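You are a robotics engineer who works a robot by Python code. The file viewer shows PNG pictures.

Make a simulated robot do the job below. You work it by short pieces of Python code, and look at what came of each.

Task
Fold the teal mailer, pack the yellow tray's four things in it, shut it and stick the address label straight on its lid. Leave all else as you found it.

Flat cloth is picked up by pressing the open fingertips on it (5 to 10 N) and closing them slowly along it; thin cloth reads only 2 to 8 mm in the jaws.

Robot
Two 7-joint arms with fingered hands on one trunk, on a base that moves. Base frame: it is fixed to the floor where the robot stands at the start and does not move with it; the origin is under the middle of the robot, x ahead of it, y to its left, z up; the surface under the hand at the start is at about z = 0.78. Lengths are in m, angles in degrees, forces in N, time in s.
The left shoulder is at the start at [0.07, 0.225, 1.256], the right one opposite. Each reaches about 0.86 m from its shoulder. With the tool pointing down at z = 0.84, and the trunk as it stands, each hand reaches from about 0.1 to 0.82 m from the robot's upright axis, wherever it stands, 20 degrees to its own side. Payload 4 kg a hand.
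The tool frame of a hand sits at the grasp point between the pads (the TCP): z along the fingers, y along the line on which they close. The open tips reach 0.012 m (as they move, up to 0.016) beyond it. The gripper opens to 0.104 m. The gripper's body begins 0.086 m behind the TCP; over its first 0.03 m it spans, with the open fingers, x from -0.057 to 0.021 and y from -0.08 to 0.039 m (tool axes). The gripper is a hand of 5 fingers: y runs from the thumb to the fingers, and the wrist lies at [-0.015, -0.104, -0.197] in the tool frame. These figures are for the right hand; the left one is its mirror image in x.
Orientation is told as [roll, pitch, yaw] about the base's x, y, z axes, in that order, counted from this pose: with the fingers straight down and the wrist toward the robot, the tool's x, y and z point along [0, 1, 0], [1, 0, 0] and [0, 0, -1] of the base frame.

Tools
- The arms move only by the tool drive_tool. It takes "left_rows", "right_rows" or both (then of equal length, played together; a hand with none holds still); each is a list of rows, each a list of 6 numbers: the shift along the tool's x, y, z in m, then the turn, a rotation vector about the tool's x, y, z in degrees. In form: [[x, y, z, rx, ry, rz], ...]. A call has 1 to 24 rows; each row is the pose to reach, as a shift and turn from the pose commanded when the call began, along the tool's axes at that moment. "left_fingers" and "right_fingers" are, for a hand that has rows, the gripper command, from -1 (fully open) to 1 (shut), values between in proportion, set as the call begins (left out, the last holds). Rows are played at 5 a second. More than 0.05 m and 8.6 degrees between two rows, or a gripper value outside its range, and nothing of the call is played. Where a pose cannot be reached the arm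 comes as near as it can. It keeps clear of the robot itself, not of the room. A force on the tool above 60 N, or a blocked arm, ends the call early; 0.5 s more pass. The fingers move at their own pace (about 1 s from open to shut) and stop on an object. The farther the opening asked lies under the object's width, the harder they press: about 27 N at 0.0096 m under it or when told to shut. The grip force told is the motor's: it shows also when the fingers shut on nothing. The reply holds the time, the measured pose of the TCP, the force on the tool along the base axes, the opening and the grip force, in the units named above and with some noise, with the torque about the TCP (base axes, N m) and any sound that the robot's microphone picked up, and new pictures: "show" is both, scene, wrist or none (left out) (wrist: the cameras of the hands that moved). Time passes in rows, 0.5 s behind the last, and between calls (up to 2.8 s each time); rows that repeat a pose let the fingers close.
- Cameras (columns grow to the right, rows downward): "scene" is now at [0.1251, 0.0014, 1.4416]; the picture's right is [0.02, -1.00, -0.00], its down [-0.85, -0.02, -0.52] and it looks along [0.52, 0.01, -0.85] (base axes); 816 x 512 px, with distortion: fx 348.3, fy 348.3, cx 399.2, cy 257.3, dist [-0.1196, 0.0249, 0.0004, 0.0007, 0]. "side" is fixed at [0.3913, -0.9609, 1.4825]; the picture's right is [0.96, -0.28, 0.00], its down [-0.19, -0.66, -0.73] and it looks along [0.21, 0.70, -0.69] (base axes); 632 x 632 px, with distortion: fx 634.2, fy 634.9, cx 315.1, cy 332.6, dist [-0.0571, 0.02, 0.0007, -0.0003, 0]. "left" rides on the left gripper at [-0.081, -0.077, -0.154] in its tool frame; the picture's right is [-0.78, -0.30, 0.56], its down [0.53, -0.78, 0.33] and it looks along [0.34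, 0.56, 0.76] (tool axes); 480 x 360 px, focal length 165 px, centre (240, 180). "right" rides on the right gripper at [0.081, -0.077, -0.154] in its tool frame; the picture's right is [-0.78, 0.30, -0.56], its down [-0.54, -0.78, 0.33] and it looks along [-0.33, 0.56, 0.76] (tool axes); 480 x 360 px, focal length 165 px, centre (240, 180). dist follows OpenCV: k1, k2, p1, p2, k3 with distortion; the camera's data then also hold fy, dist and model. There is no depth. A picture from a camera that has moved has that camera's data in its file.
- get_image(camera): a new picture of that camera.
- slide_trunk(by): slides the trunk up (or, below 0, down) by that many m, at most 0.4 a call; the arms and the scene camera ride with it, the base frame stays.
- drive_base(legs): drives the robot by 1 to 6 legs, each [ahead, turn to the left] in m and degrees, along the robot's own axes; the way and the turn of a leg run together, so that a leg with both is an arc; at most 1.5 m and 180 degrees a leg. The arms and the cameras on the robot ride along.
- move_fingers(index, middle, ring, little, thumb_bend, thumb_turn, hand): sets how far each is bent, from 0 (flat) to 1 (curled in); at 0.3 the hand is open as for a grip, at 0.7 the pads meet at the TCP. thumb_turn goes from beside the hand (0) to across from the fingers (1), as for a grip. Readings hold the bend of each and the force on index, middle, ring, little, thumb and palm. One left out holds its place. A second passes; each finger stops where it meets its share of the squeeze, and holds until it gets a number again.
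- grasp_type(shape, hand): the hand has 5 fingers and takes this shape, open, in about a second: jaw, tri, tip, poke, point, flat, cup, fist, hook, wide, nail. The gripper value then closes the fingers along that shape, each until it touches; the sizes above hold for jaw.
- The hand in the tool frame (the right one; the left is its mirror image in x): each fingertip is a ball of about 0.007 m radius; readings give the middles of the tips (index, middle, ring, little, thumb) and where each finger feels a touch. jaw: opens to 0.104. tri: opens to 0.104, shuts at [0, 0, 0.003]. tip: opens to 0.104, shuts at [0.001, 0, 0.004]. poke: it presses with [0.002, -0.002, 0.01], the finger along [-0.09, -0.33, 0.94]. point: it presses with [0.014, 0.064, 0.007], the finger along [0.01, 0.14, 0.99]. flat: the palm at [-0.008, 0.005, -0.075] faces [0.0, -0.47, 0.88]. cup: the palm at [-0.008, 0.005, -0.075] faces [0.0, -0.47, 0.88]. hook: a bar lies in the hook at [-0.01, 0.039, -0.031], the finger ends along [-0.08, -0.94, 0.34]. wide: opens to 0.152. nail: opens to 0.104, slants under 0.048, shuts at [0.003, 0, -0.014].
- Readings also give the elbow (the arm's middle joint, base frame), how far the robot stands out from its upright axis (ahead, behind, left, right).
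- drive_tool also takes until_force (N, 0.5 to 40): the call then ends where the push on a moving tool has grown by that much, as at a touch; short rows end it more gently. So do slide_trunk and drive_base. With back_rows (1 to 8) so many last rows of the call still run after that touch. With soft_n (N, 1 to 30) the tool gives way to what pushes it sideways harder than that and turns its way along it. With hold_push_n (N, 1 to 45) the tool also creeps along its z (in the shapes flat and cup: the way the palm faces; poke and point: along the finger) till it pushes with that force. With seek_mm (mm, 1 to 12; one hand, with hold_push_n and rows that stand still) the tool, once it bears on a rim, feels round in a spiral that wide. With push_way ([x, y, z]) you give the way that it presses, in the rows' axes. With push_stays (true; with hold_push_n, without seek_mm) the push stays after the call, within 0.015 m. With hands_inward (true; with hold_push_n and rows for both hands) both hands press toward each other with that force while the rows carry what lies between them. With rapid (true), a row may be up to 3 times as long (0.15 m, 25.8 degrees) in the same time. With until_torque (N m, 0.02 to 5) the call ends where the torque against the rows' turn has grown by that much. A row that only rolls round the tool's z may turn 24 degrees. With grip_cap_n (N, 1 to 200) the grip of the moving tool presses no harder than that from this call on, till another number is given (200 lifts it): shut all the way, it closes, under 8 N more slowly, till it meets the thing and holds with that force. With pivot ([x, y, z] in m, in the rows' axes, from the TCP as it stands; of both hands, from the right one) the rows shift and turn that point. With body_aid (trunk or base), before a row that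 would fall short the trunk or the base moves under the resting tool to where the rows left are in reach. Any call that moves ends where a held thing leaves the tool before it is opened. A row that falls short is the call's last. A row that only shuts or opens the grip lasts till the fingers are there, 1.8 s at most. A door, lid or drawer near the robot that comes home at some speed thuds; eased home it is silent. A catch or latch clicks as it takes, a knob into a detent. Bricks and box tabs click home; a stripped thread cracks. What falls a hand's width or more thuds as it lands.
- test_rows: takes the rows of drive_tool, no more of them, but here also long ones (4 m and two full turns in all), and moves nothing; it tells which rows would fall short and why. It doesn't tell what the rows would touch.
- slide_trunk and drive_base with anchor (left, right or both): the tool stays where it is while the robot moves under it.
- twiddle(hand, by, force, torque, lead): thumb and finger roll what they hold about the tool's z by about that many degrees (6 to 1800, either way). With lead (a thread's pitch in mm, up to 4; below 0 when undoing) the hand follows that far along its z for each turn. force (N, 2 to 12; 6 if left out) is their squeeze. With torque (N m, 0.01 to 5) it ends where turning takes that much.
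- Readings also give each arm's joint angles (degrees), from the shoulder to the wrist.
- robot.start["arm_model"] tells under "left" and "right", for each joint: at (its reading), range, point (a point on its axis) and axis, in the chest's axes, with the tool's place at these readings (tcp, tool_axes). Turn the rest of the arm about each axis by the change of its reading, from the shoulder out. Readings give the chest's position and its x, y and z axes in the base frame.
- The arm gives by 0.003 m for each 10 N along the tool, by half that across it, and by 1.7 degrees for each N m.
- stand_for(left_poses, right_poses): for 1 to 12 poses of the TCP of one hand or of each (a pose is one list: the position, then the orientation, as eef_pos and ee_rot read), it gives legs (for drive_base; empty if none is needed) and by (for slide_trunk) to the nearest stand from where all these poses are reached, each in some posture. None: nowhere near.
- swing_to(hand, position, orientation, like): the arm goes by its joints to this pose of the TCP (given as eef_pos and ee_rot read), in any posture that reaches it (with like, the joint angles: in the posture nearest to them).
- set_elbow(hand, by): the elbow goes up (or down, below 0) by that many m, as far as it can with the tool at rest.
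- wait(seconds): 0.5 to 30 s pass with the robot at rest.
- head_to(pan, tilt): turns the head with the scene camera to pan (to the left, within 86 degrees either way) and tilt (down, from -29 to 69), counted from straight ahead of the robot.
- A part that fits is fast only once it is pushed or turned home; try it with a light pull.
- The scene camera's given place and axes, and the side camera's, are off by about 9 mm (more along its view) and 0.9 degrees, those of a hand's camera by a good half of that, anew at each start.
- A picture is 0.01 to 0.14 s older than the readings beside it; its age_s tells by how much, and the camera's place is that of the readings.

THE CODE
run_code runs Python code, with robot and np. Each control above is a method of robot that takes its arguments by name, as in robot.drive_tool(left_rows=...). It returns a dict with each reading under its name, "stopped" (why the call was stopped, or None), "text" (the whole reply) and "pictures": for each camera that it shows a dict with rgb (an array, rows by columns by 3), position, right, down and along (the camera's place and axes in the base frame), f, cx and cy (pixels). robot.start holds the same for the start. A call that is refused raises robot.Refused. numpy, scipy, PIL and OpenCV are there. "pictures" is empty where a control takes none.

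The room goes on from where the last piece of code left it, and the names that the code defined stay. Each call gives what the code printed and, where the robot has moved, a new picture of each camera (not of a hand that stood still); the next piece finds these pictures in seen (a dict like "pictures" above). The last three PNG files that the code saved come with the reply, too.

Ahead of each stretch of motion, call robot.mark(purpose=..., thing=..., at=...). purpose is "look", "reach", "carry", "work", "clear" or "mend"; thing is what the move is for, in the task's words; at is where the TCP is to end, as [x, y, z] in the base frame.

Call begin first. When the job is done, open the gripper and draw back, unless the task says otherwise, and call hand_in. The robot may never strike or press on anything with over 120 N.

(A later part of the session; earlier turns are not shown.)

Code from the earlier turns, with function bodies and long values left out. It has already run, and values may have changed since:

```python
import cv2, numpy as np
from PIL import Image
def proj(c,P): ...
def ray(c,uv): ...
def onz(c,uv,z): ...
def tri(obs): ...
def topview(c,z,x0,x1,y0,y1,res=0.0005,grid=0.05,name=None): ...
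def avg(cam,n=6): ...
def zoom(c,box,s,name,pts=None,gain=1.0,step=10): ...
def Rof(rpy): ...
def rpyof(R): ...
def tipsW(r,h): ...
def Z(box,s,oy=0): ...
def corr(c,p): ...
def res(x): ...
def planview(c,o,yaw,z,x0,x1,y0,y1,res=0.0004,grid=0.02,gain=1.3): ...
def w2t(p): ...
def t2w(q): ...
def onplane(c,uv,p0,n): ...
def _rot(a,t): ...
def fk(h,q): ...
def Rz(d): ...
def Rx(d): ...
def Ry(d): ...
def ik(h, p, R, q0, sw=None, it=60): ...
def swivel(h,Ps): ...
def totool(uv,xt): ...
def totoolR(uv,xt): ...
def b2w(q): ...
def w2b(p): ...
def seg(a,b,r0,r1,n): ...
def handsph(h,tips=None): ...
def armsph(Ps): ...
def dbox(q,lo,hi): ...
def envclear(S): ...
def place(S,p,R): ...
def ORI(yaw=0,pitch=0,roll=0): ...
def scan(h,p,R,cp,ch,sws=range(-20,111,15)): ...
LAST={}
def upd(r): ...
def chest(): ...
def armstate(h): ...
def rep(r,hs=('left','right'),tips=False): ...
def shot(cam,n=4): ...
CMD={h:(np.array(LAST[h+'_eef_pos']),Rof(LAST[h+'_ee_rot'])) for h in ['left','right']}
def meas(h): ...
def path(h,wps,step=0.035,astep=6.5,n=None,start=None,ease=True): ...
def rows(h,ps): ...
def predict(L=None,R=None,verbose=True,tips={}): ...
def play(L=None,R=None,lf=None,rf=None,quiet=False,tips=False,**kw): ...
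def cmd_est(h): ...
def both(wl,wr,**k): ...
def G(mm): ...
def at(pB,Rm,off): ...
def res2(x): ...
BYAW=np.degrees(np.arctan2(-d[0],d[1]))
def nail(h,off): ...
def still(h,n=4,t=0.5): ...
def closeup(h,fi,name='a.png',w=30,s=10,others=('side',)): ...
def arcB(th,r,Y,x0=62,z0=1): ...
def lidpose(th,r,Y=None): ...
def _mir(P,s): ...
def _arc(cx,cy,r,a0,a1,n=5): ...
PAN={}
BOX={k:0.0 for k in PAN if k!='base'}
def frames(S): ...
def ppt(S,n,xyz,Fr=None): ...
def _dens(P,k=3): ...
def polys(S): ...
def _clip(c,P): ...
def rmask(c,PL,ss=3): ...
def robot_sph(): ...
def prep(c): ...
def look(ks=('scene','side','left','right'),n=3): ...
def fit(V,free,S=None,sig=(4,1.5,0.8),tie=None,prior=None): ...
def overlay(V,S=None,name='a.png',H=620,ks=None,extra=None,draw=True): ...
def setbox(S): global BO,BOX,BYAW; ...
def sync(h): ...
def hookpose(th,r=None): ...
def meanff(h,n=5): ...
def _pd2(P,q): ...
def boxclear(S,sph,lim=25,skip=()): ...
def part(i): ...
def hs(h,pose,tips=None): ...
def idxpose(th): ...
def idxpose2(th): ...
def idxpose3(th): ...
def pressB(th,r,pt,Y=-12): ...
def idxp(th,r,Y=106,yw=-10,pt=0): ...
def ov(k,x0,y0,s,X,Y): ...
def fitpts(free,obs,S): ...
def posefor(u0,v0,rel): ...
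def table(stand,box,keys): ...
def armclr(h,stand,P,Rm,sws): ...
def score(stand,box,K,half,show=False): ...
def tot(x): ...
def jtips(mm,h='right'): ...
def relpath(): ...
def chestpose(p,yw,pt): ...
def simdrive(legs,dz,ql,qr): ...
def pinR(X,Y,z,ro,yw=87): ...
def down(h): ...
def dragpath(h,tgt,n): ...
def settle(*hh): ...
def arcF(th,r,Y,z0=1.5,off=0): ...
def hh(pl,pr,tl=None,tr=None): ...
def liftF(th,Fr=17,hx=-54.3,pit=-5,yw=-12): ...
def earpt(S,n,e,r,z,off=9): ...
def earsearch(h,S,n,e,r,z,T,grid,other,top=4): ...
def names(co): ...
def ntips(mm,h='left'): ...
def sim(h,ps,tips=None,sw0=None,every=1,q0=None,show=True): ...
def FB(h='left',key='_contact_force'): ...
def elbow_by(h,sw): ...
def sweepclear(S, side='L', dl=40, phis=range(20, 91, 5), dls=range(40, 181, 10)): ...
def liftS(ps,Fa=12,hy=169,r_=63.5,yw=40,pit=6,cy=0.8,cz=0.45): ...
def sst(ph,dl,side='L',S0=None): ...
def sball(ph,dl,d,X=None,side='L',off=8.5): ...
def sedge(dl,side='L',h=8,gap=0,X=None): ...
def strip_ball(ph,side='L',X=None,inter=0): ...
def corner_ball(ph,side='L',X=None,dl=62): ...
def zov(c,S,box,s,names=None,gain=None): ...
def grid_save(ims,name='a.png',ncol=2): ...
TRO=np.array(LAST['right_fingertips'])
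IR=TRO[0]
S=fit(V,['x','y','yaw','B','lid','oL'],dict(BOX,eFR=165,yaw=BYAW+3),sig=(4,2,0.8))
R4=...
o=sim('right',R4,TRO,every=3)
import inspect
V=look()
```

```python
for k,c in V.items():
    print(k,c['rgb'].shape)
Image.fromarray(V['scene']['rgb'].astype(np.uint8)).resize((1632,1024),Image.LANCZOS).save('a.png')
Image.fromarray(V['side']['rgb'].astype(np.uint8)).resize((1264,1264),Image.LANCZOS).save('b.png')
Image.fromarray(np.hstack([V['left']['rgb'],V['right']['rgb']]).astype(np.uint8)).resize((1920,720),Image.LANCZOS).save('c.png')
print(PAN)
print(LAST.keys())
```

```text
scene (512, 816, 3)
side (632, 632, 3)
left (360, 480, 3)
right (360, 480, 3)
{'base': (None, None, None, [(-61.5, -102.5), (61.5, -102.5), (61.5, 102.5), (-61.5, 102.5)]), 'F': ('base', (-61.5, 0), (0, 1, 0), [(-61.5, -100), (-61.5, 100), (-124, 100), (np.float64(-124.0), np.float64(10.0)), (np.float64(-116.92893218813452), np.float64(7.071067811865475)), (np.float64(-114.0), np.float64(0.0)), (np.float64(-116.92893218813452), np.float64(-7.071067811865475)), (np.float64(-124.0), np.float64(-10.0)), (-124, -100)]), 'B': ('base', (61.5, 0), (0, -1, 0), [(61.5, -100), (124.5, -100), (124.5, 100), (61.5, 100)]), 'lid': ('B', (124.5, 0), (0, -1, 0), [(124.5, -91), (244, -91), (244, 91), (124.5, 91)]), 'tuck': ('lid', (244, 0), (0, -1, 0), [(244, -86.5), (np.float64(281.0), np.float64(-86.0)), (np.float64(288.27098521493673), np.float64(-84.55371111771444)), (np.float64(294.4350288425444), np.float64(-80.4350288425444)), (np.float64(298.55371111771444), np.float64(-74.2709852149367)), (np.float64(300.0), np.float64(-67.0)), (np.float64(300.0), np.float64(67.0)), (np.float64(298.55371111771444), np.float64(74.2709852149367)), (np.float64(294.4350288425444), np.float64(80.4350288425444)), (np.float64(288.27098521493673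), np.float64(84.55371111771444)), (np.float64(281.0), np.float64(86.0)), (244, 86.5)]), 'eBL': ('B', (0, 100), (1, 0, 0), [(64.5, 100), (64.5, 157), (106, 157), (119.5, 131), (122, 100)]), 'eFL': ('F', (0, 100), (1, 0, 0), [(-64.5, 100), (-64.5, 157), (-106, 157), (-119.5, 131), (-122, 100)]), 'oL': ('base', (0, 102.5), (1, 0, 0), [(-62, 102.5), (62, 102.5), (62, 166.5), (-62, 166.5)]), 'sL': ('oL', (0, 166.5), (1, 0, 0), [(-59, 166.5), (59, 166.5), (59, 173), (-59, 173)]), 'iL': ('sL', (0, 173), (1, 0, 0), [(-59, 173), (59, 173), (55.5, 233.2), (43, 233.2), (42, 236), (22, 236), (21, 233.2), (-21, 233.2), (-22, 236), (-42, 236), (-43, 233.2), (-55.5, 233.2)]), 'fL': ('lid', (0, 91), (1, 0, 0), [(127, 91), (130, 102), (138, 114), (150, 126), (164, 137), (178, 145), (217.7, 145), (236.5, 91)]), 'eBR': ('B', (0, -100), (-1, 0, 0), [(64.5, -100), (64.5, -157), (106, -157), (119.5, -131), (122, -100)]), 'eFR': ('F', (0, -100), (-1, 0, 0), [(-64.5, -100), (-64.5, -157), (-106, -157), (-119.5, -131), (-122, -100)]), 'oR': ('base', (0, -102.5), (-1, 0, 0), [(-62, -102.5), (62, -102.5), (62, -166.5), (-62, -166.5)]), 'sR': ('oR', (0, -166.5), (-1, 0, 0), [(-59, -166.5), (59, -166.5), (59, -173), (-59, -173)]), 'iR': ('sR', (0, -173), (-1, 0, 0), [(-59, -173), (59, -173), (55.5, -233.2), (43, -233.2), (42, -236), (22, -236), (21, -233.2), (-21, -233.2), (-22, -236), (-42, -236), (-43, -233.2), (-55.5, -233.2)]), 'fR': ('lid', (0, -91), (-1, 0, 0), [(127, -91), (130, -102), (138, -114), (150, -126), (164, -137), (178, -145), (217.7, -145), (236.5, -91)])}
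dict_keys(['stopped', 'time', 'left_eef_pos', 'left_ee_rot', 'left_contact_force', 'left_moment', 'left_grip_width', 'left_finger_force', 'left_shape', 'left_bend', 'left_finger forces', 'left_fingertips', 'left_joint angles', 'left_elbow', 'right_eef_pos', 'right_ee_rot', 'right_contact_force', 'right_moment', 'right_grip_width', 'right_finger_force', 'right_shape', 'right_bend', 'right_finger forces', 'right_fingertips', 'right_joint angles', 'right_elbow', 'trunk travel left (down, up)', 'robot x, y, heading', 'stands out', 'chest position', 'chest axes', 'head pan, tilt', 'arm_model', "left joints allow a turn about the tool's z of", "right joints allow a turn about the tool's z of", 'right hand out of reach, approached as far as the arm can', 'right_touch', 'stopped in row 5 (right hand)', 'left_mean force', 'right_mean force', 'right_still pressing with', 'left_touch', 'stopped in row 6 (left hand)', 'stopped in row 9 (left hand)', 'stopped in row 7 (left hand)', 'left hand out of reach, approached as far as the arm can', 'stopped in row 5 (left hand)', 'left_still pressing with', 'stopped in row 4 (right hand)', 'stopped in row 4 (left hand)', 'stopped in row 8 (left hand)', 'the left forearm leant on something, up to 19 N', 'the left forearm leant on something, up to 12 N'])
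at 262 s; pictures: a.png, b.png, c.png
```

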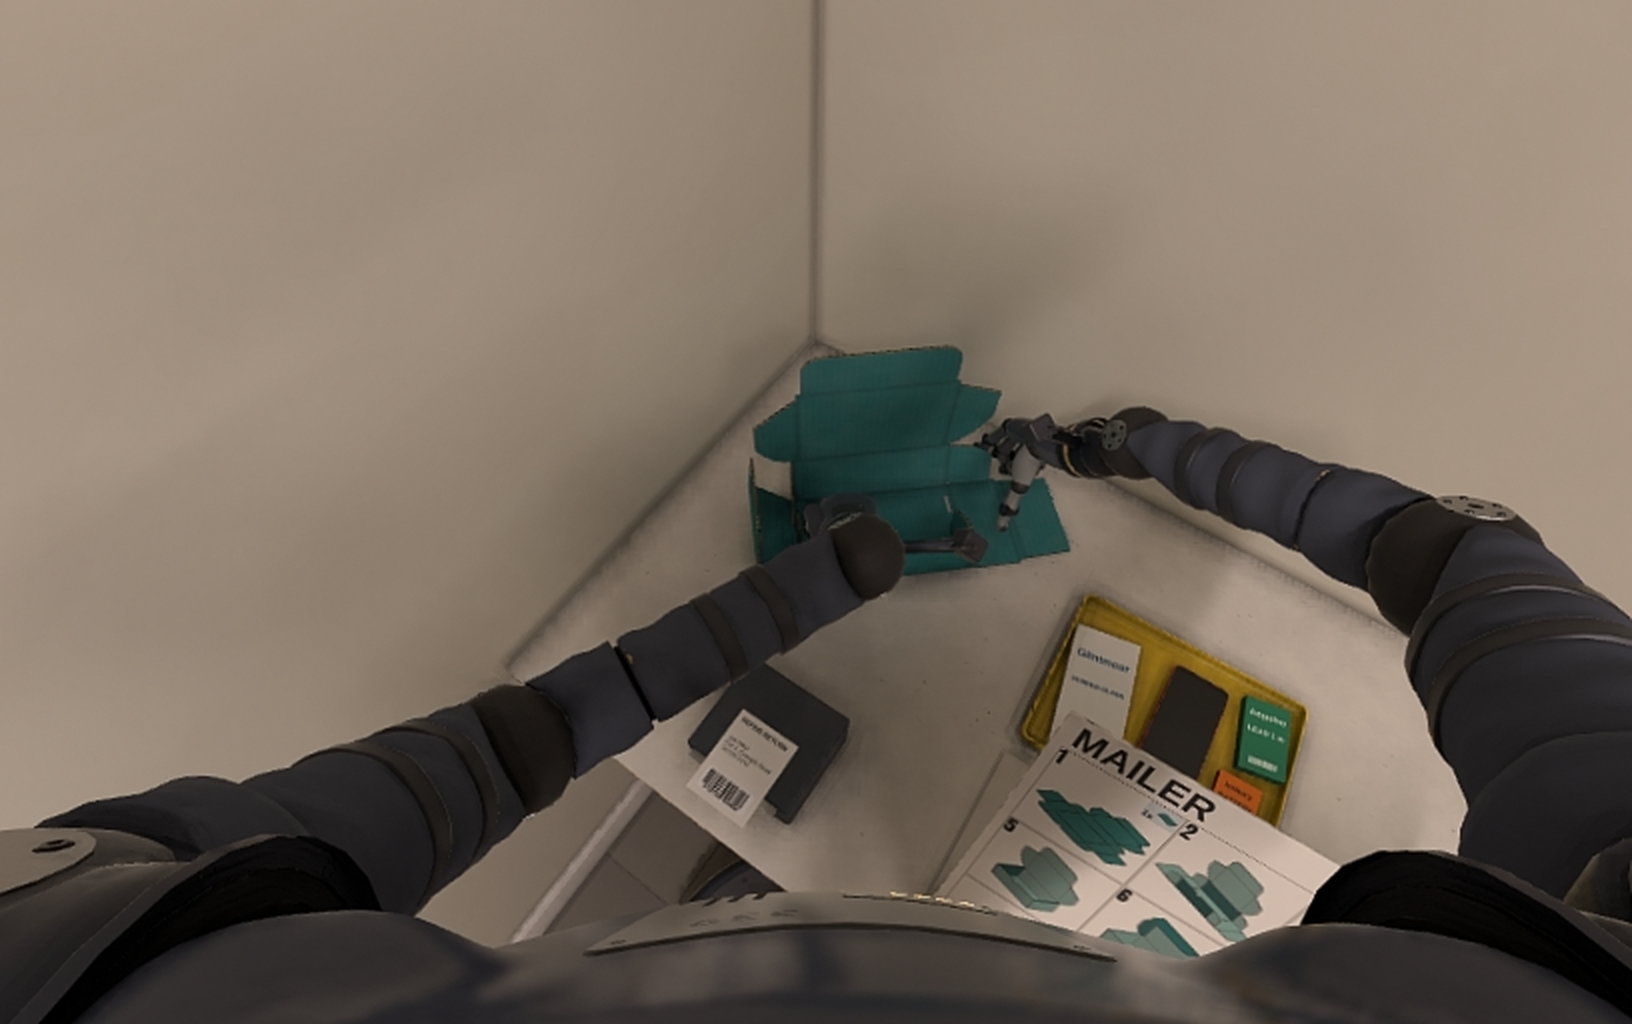

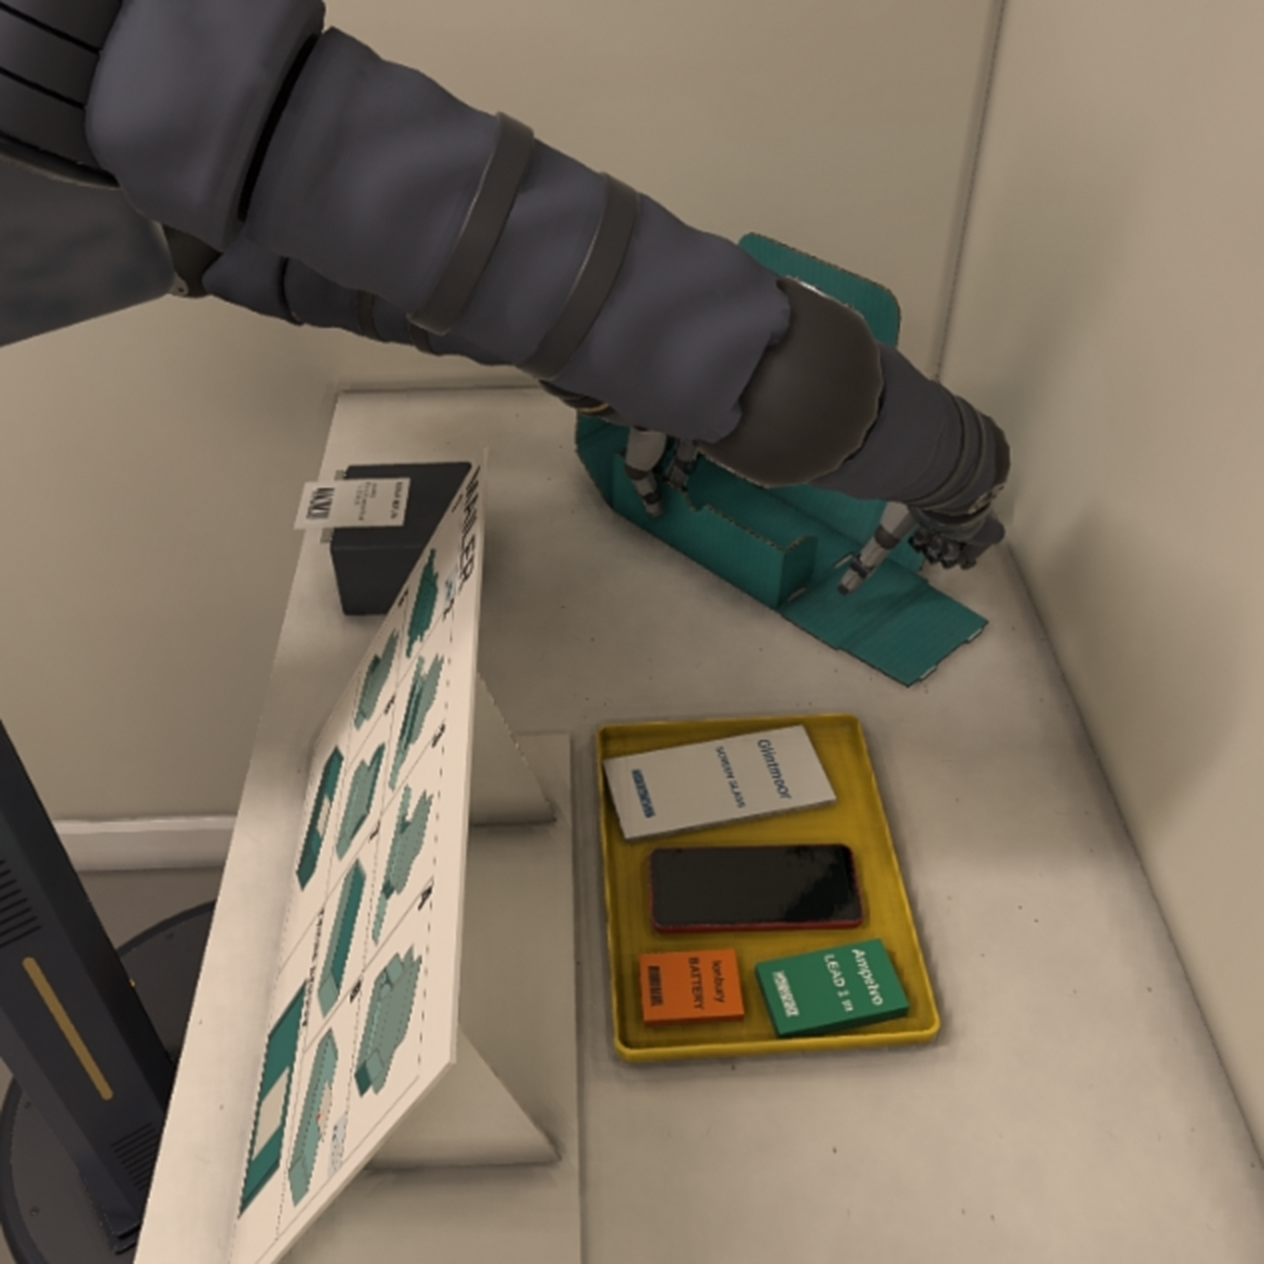

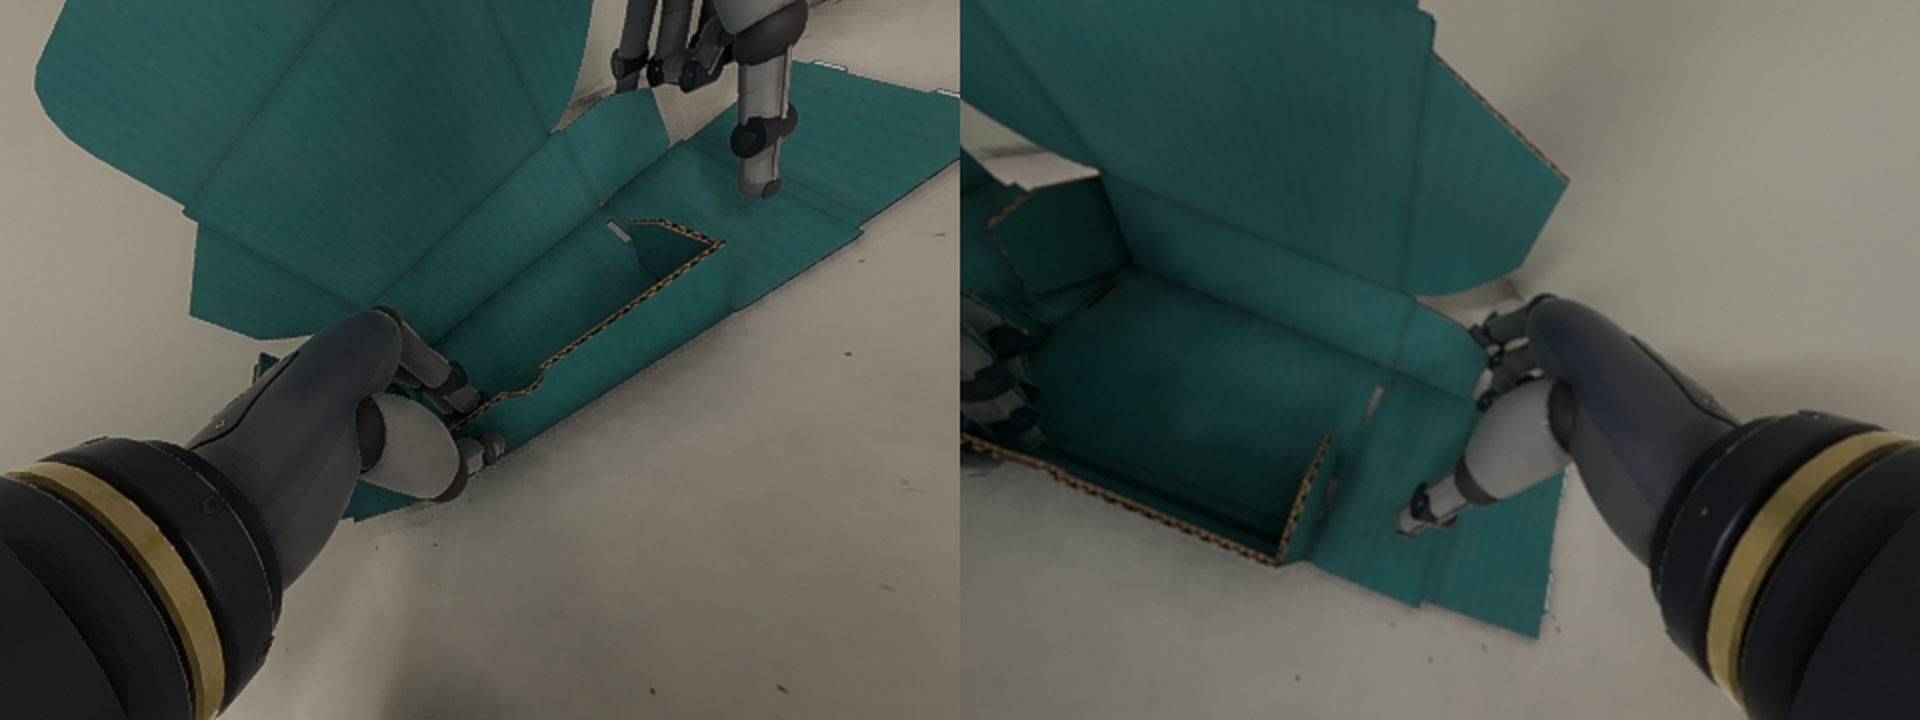

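```python
for k in LAST:
    if 'leant' in k or 'reach' in k or 'still' in k: print(repr(k),LAST[k])
r=robot.wait(seconds=0.5); print(r['text'])
KNOWN=None
def rep(r,hs=('left','right'),tips=False):
    upd(r)
    print('t',r.get('time'),'stopped',r.get('stopped'),*[l for l in r['text'].split('\n') if any(w in l.lower() for w in ('sound','click','thud','heard','short','note','leant','lean','bump','reach','slid','slip','left the'))])
    for h in hs:
        sw,cl=armstate(h)
        print(' ',h,'B',np.round(w2b(LAST[h+'_eef_pos']),1),'rot',LAST[h+'_ee_rot'],'FB',FB(h),'w',LAST[h+'_grip_width'],'ff',LAST[h+'_finger forces'],'q',LAST[h+'_joint angles'],'sw %.0f'%sw,min(cl.items(),key=lambda a:a[1]))
        if h+'_touch' in r: print('    touch',r[h+'_touch'])
        if tips: print('    tips B',np.round(w2b(tipsW(LAST,h)),1).tolist())
rep(r,tips=True)
S=fit(V,['x','y','yaw','F','B','lid','eFR','eBR','fR','tuck'],dict(BOX,eFR=103,B=68,lid=20))
overlay(V,S)
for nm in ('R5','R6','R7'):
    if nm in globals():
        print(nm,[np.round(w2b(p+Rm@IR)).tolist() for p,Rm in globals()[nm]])
```

```text
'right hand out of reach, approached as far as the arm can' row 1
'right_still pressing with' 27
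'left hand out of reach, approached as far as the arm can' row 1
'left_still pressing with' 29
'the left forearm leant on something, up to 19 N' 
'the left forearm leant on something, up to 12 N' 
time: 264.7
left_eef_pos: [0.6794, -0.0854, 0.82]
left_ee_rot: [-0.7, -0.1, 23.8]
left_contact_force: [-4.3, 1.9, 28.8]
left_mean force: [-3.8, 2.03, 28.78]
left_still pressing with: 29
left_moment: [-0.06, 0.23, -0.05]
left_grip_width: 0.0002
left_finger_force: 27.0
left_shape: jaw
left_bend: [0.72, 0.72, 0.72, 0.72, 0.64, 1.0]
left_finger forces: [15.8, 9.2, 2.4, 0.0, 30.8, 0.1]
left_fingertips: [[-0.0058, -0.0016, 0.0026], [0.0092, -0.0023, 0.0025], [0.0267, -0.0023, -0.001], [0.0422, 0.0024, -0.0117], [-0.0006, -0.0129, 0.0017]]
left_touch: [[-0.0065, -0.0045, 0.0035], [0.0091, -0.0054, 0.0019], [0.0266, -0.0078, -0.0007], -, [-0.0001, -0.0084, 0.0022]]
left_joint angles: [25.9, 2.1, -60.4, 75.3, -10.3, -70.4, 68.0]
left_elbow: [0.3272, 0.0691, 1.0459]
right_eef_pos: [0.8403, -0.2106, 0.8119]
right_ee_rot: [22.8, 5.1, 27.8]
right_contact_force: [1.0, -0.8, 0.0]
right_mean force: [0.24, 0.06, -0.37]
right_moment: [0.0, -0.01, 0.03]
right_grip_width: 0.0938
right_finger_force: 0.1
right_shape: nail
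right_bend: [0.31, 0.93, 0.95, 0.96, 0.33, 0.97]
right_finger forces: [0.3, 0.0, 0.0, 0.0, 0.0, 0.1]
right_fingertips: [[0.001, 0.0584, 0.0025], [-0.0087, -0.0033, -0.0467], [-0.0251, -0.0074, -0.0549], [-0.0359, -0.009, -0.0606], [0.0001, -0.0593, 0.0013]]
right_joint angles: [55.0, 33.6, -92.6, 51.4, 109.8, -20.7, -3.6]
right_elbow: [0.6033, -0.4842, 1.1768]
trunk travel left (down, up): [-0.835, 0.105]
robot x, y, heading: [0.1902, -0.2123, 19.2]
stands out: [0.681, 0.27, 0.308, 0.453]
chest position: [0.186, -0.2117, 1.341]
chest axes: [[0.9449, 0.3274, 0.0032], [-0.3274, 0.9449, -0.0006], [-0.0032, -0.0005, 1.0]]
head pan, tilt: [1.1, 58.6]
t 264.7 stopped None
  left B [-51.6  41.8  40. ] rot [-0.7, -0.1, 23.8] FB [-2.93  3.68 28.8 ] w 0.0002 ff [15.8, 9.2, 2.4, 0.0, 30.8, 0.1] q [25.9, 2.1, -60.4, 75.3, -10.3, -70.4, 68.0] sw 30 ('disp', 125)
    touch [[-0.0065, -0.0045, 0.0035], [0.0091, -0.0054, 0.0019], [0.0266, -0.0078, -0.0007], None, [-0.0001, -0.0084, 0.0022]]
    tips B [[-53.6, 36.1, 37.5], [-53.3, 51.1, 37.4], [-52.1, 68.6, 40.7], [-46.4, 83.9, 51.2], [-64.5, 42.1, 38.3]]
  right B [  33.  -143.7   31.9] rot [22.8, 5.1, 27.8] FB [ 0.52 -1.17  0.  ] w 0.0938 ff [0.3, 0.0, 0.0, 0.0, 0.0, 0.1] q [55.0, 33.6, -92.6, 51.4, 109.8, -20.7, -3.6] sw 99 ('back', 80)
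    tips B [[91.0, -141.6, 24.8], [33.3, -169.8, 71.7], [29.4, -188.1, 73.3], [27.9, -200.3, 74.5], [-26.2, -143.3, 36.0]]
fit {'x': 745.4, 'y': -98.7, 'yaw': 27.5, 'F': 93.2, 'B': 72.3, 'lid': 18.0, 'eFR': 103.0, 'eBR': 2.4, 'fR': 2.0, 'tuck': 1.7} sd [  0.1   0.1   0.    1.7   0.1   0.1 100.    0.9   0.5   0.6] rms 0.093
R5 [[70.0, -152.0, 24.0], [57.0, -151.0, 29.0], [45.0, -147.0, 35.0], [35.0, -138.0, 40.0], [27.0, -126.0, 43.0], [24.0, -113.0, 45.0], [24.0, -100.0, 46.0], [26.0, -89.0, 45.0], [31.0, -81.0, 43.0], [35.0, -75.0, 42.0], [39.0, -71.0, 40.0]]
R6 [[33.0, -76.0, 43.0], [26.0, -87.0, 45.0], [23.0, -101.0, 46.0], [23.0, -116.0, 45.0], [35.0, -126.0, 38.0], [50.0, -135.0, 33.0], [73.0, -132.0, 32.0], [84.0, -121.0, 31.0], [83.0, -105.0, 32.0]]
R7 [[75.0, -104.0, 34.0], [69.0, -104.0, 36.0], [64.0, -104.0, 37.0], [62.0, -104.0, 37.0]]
at 265 s; pictures: scene, side, a.png
```

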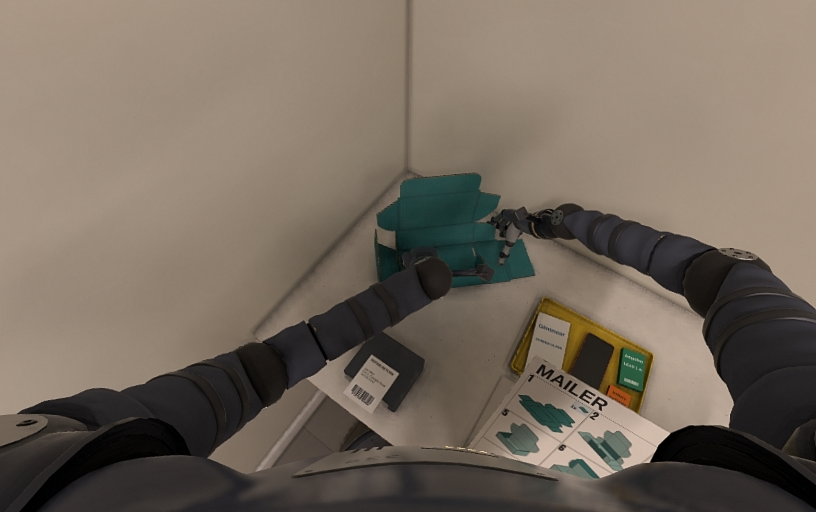

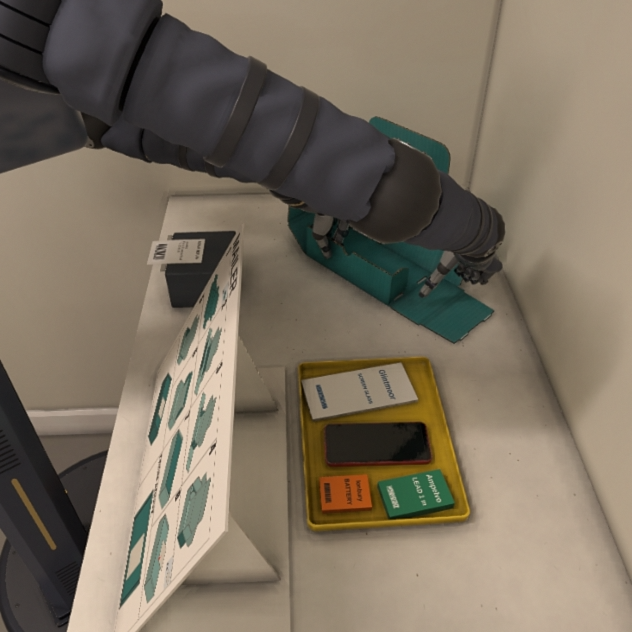

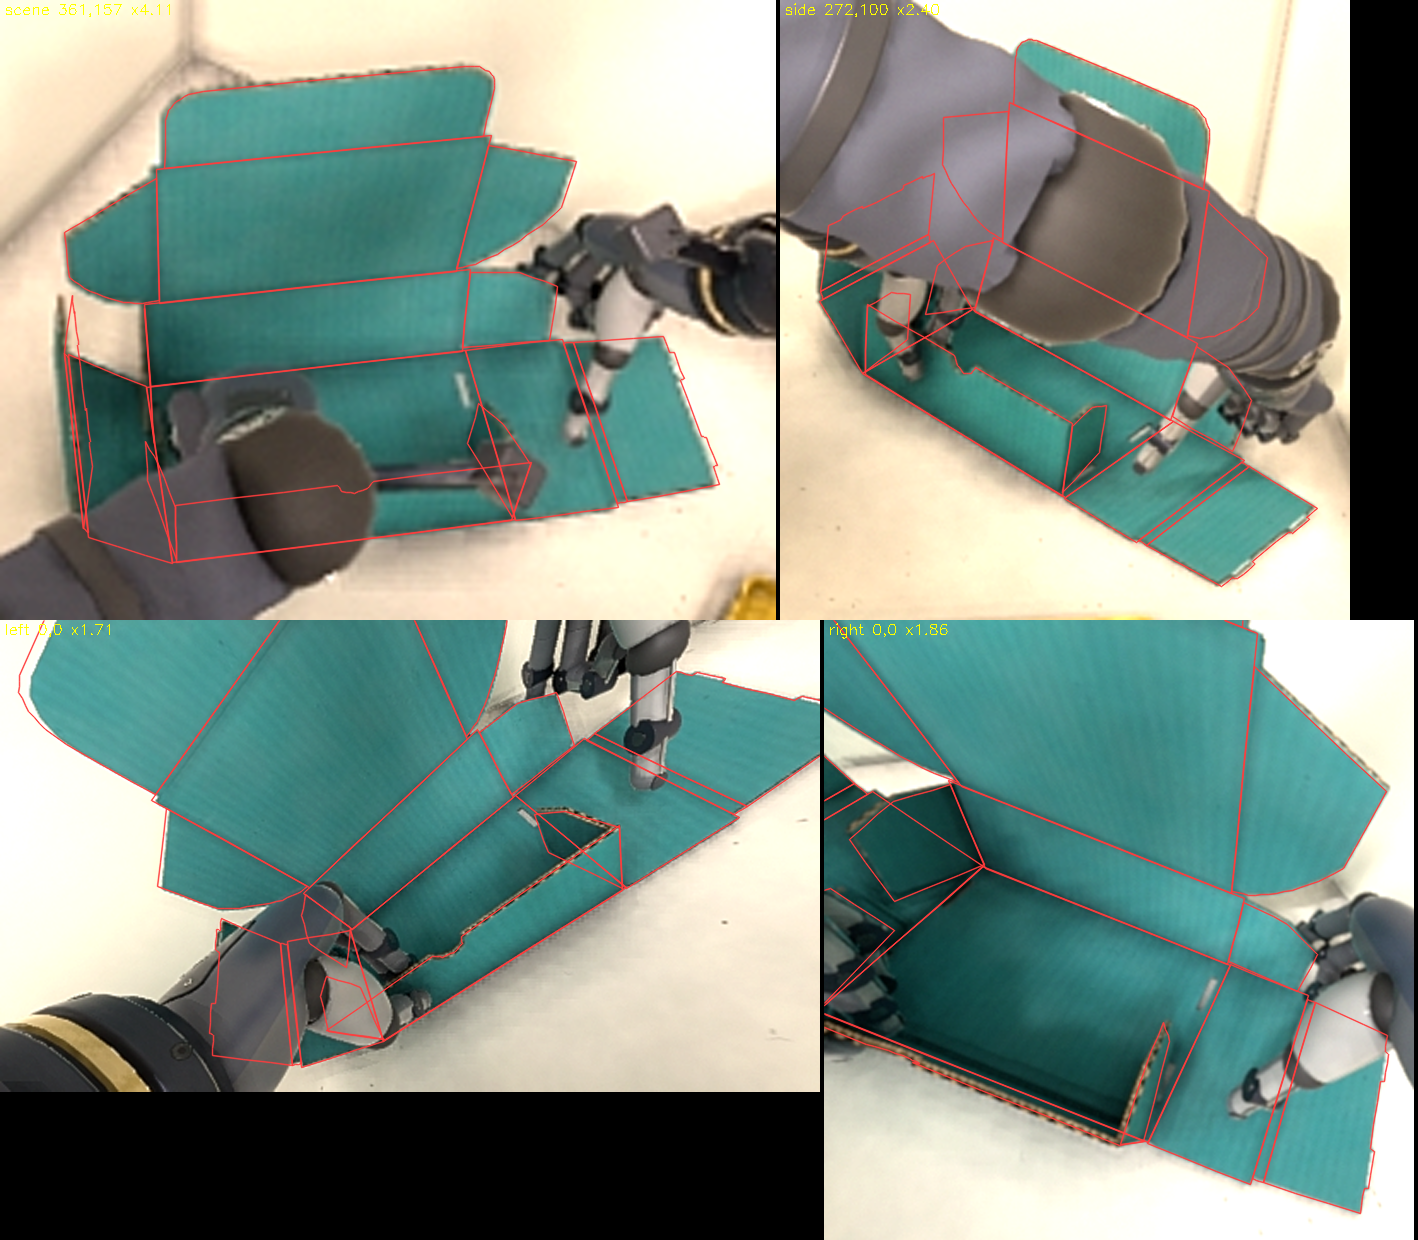

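```python
setbox(dict(S,eFR=103))
Sx=dict(BOX,B=74)
es=[15,32,50,68,86,102,116,128,138]
R5=[]
for e in es:
    f=e/138
    R5.append(at(earpt(Sx,'eBR',e,44,27),ORI(2+18*f,6-9*f,24),IR))
for e,p in zip(es,R5):
    # true ear angle from shaft contact
    sp=hs('right',p); et=e
    for ee in np.arange(e-10,e+40,1.):
        d=boxclear(dict(Sx,eBR=ee),sp,lim=99,skip=[n for n in PAN if n!='eBR'])['eBR'][0]
        if ee>=e-3 and d>=0: et=ee; break
    print(e,et,np.round(w2b(p[0]+p[1]@IR)),boxclear(dict(Sx,eBR=et),sp,lim=20,skip=('eBR',)),hh(CMD['left'],p))
_=sim('right',R5,every=2)
print(np.round(w2b(CMD['right'][0]+CMD['right'][1]@IR)))
```

```text
15 22.0 [  66. -145.   28.] {'oR': (19, 'idxtip')} (95, 'cam', 'cam')
32 37.0 [  54. -142.   32.] {} (89, 'cam', 'cam')
50 52.0 [  42. -135.   35.] {} (82, 'cam', 'cam')
68 69.0 [  33. -125.   38.] {} (74, 'cam', 'cam')
86 86.0 [  27. -112.   39.] {} (65, 'cam', 'cam')
102 102.0 [  26. -100.   40.] {} (58, 'cam', 'cam')
116 115.0 [ 27. -89.  39.] {} (52, 'cam', 'cam')
128 127.0 [ 30. -80.  39.] {'F': (16, 'thumb'), 'eFR': (16, 'thumb')} (48, 'cam', 'cam')
138 136.0 [ 34. -73.  37.] {'F': (11, 'thumb'), 'eFR': (11, 'thumb')} (46, 'cam', 'cam')
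   0 [   7. -149.   35.] e0.000 q [53, 38, -89, 56, 112, -23, -11] sw97 arm ('back', 84) hand ('back', 44)
   2 [ -16. -144.   39.] e0.000 q [50, 42, -87, 63, 113, -22, -16] sw97 arm ('back', 99) hand ('back', 64)
   4 [ -30. -126.   41.] e0.000 q [48, 43, -85, 67, 113, -21, -21] sw95 arm ('back', 115) hand ('back', 86)
   6 [ -30. -107.   39.] e0.000 q [46, 41, -82, 66, 115, -23, -28] sw92 arm ('board', 119) hand ('back', 98)
   8 [-21. -94.  36.] e0.000 q [45, 38, -79, 62, 117, -25, -34] sw88 arm ('board', 109) hand ('back', 101)
[  92. -142.   24.]
at 265 s; pictures: none, as the robot has not moved
```

```python
es=[15,32,50,68,86,102,116,128,137,142]
def epose(e,r=44,z=27):
    f=e/142; return at(earpt(Sx,'eBR',e,r,z),ORI(2+22*f,6-9*f,24),IR)
R5=[epose(e) for e in es]
back=[epose(e) for e in (138,126,110,92)]+[at([30,-124,36],ORI(13,1,26),IR),at([50,-134,33],ORI(11,0,30),IR)]
for p in R5[-2:]+back: print(np.round(w2b(p[0]+p[1]@IR)),boxclear(dict(Sx,eBR=90),hs('right',p),lim=16),hh(CMD['left'],p))
robot.mark(purpose='work',thing='teal mailer: back right ear',at=list(map(float,R5[-1][0])))
r=play(R=R5+[R5[-1]]+back,tips=True)
V=look()
S=fit(V,['x','y','yaw','B','lid','eBR','fR','tuck'],dict(BOX,eBR=88,B=74,lid=18))
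overlay(V,S)
```

```text
[ 34. -74.  38.] {'F': (16, 'thumb'), 'eBR': (-5, 'mid'), 'eFR': (16, 'thumb')} (55, 'cam', 'cam')
[ 36. -71.  37.] {'F': (13, 'thumb'), 'eBR': (-7, 'mid'), 'eFR': (13, 'thumb')} (54, 'cam', 'cam')
[ 34. -73.  37.] {'F': (15, 'thumb'), 'eBR': (-6, 'mid'), 'eFR': (15, 'thumb')} (54, 'cam', 'cam')
[ 30. -81.  39.] {'eBR': (2, 'mid')} (56, 'cam', 'cam')
[ 26. -93.  40.] {'eBR': (-7, 'idx')} (61, 'cam', 'cam')
[  26. -107.   40.] {'eBR': (-2, 'idxtip')} (68, 'cam', 'cam')
[  30. -124.   36.] {'eBR': (15, 'idxtip')} (83, 'cam', 'cam')
[  50. -134.   33.] {} (105, 'cam', 'cam')
t 268.7 stopped None
  right B [  -7.7 -144.8   36.5] rot [30.1, 0.2, 38.7] FB [-0.45 -0.44 -0.1 ] w 0.0965 ff [0.0, 0.1, 0.1, 0.0, 0.0, 0.0] q [43.3, 38.0, -72.2, 53.1, 123.4, -32.3, -35.4] sw 86 ('back', 79)
    tips B [[46.8, -131.8, 33.8], [-4.9, -175.8, 72.6], [-5.4, -194.5, 71.4], [-4.6, -206.8, 71.0], [-66.1, -155.6, 35.6]]
fit {'x': 745.8, 'y': -99.0, 'yaw': 27.4, 'B': 84.1, 'lid': 17.4, 'eBR': 68.9, 'fR': -0.7, 'tuck': -0.4} sd [0.1 0.2 0.1 0.1 0.1 3.2 0.5 0.7] rms 0.071
at 270 s; pictures: scene, right, side, a.png
```

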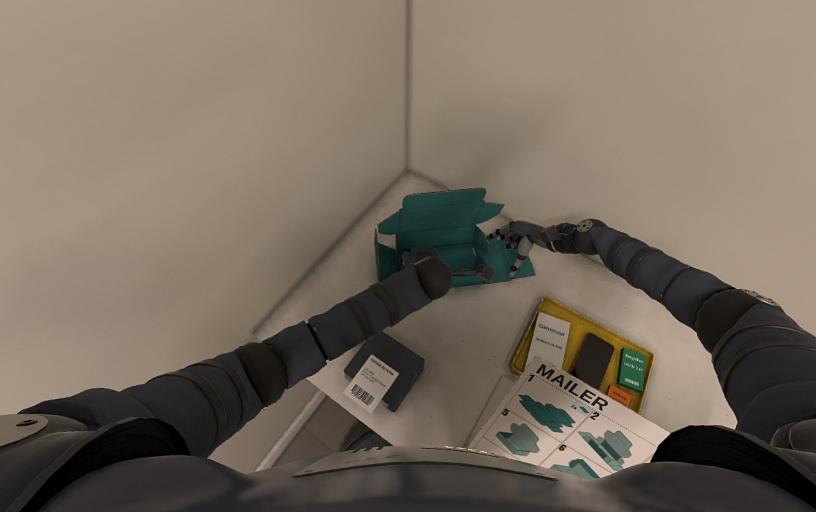

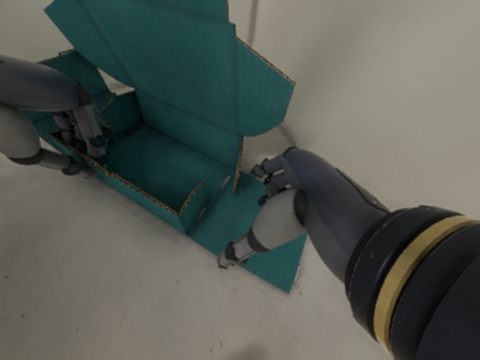

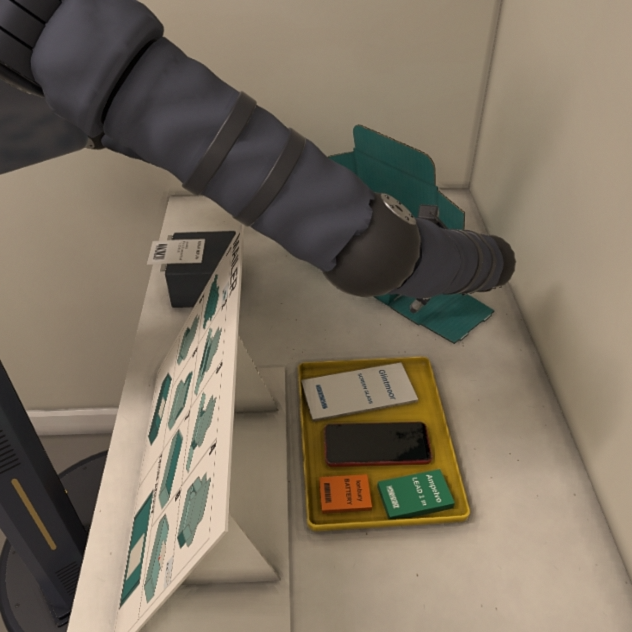

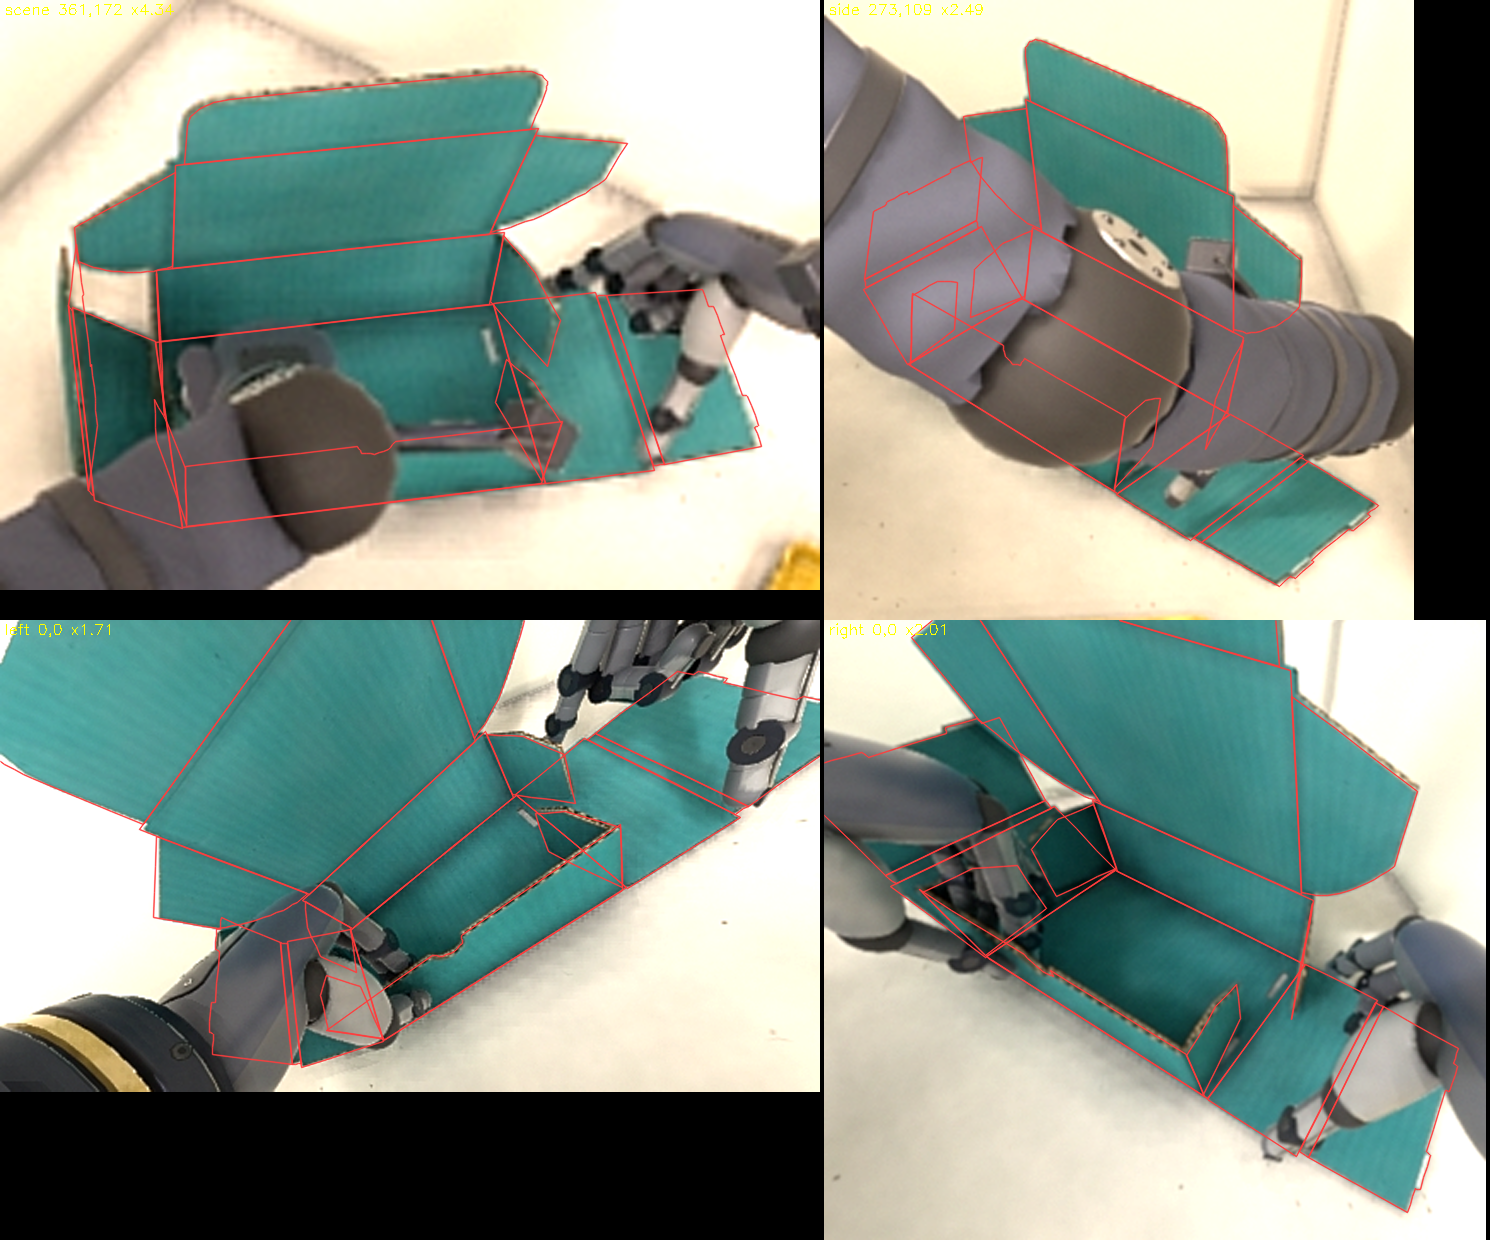

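```python
setbox(S)
Sx=dict(BOX)
def epose(e,r=42,z=27):
    f=np.clip((e-60)/93,0,1); return at(earpt(Sx,'eBR',e,r,z),ORI(12+16*f,0-7*f,29-5*f),IR)
for e in (62,78,96,114,130,142,150,154):
    p=epose(e); sp=hs('right',p)
    print(e,np.round(w2b(p[0]+p[1]@IR)),boxclear(dict(Sx,eBR=e),sp,lim=22),hh(CMD['left'],p))
R5=[epose(e) for e in (62,78,96,114,130,142,150,154)]
_=sim('right',R5,every=2)
```

```text
62 [  32. -128.   32.] {'eBR': (-1, 'idxtip'), 'oR': (21, 'idxtip')} (93, 'cam', 'cam')
78 [  25. -118.   32.] {'eBR': (0, 'idxtip'), 'oR': (22, 'idxtip')} (86, 'cam', 'cam')
96 [  22. -105.   33.] {'base': (22, 'idxtip'), 'eBR': (1, 'idxtip'), 'eFR': (20, 'idxtip'), 'oR': (22, 'idxtip')} (77, 'cam', 'cam')
114 [ 22. -91.  33.] {'base': (22, 'idxtip'), 'eBR': (2, 'idxtip'), 'eFR': (14, 'idx')} (70, 'cam', 'cam')
130 [ 27. -80.  32.] {'base': (21, 'idxtip'), 'eBR': (3, 'idxtip'), 'eFR': (17, 'idx'), 'oR': (19, 'thtip')} (65, 'cam', 'cam')
142 [ 31. -72.  32.] {'base': (21, 'idxtip'), 'F': (19, 'thumb'), 'eBR': (4, 'idxtip'), 'eFR': (19, 'thumb'), 'oR': (13, 'thtip')} (62, 'cam', 'cam')
150 [ 36. -68.  31.] {'base': (18, 'thtip'), 'F': (15, 'thtip'), 'eBR': (4, 'idxtip'), 'eFR': (15, 'thtip'), 'oR': (9, 'thtip'), 'fR': (21, 'palm')} (62, 'cam', 'cam')
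154 [ 38. -66.  31.] {'base': (16, 'thtip'), 'F': (13, 'thtip'), 'B': (22, 'idxtip'), 'eBR': (4, 'idxtip'), 'eFR': (13, 'thtip'), 'oR': (7, 'thtip'), 'fR': (18, 'palm')} (62, 'cam', 'cam')
   0 [ -26. -141.   33.] e0.000 q [42, 40, -73, 58, 122, -30, -35] sw88 arm ('back', 94) hand ('back', 70)
   2 [ -34. -124.   31.] e0.000 q [41, 40, -72, 60, 122, -30, -41] sw86 arm ('board', 98) hand ('back', 88)
   4 [ -27. -104.   28.] e0.000 q [40, 37, -70, 57, 122, -33, -48] sw82 arm ('board', 91) hand ('back', 97)
   6 [-17. -96.  26.] e0.000 q [41, 33, -68, 52, 123, -36, -54] sw79 arm ('board', 86) hand ('back', 95)
   7 [-14. -94.  25.] e0.000 q [41, 32, -68, 51, 123, -37, -55] sw79 arm ('board', 85) hand ('back', 94)
at 270 s; pictures: none, as the robot has not moved
```

```python
print(LAST['right_fingertips'])
IR=np.array(LAST['right_fingertips'][0])
def epose(e,r=42,z=29):
    f=np.clip((e-60)/93,0,1); return at(earpt(Sx,'eBR',e,r,z,off=8),ORI(12+16*f,0-5*f,29-5*f),IR)
R5=[epose(e) for e in (62,78,96,114,130,142,150,153,153)]
back=[epose(e) for e in (147,135,120,104,88,72)]
for e,p in zip((62,96,130,153),[epose(e) for e in (62,96,130,153)]): print(e,np.round(w2b(p[0]+p[1]@IR)),boxclear(dict(Sx,eBR=e),hs('right',p),lim=18))
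robot.mark(purpose='work',thing='teal mailer: back right ear',at=list(map(float,R5[-1][0])))
r=play(R=R5+back,tips=True)
V=look()
S=fit(V,['x','y','yaw','B','lid','eBR','fR','tuck'],dict(BOX,eBR=85))
overlay(V,S,ks=['scene','left','right'])
```

```text
[[0.0006, 0.056, 0.0033], [-0.0087, -0.0033, -0.0467], [-0.0251, -0.0074, -0.0549], [-0.0359, -0.009, -0.0606], [0.0001, -0.0593, 0.0013]]
62 [  31. -127.   34.] {'eBR': (0, 'idxtip')}
96 [  22. -104.   35.] {'eBR': (0, 'idxtip')}
130 [ 27. -79.  34.] {'eBR': (0, 'idxtip')}
153 [ 38. -66.  33.] {'F': (12, 'thtip'), 'eBR': (0, 'idxtip'), 'eFR': (12, 'thtip'), 'oR': (14, 'thtip'), 'fR': (11, 'palm')}
t 273.1 stopped None
  right B [ -28.8 -135.6   38.3] rot [28.5, -0.5, 41.7] FB [ 0.58  0.04 -0.3 ] w 0.096 ff [0.1, 0.0, 0.1, 0.0, 0.0, 0.1] q [42.9, 41.0, -75.3, 59.4, 123.2, -29.3, -35.8] sw 89 ('back', 96)
    tips B [[27.0, -120.1, 37.3], [-24.9, -165.5, 75.2], [-24.4, -184.3, 74.5], [-22.9, -196.5, 74.3], [-86.4, -149.6, 36.7]]
fit {'x': 747.9, 'y': -98.3, 'yaw': 26.9, 'B': 85.7, 'lid': 8.9, 'eBR': 72.2, 'fR': -8.7, 'tuck': 2.3} sd [ 0.1  0.2  0.1  0.1  0.1 16.1  0.6  0.5] rms 0.100
at 274 s; pictures: scene, right, side, a.png
```

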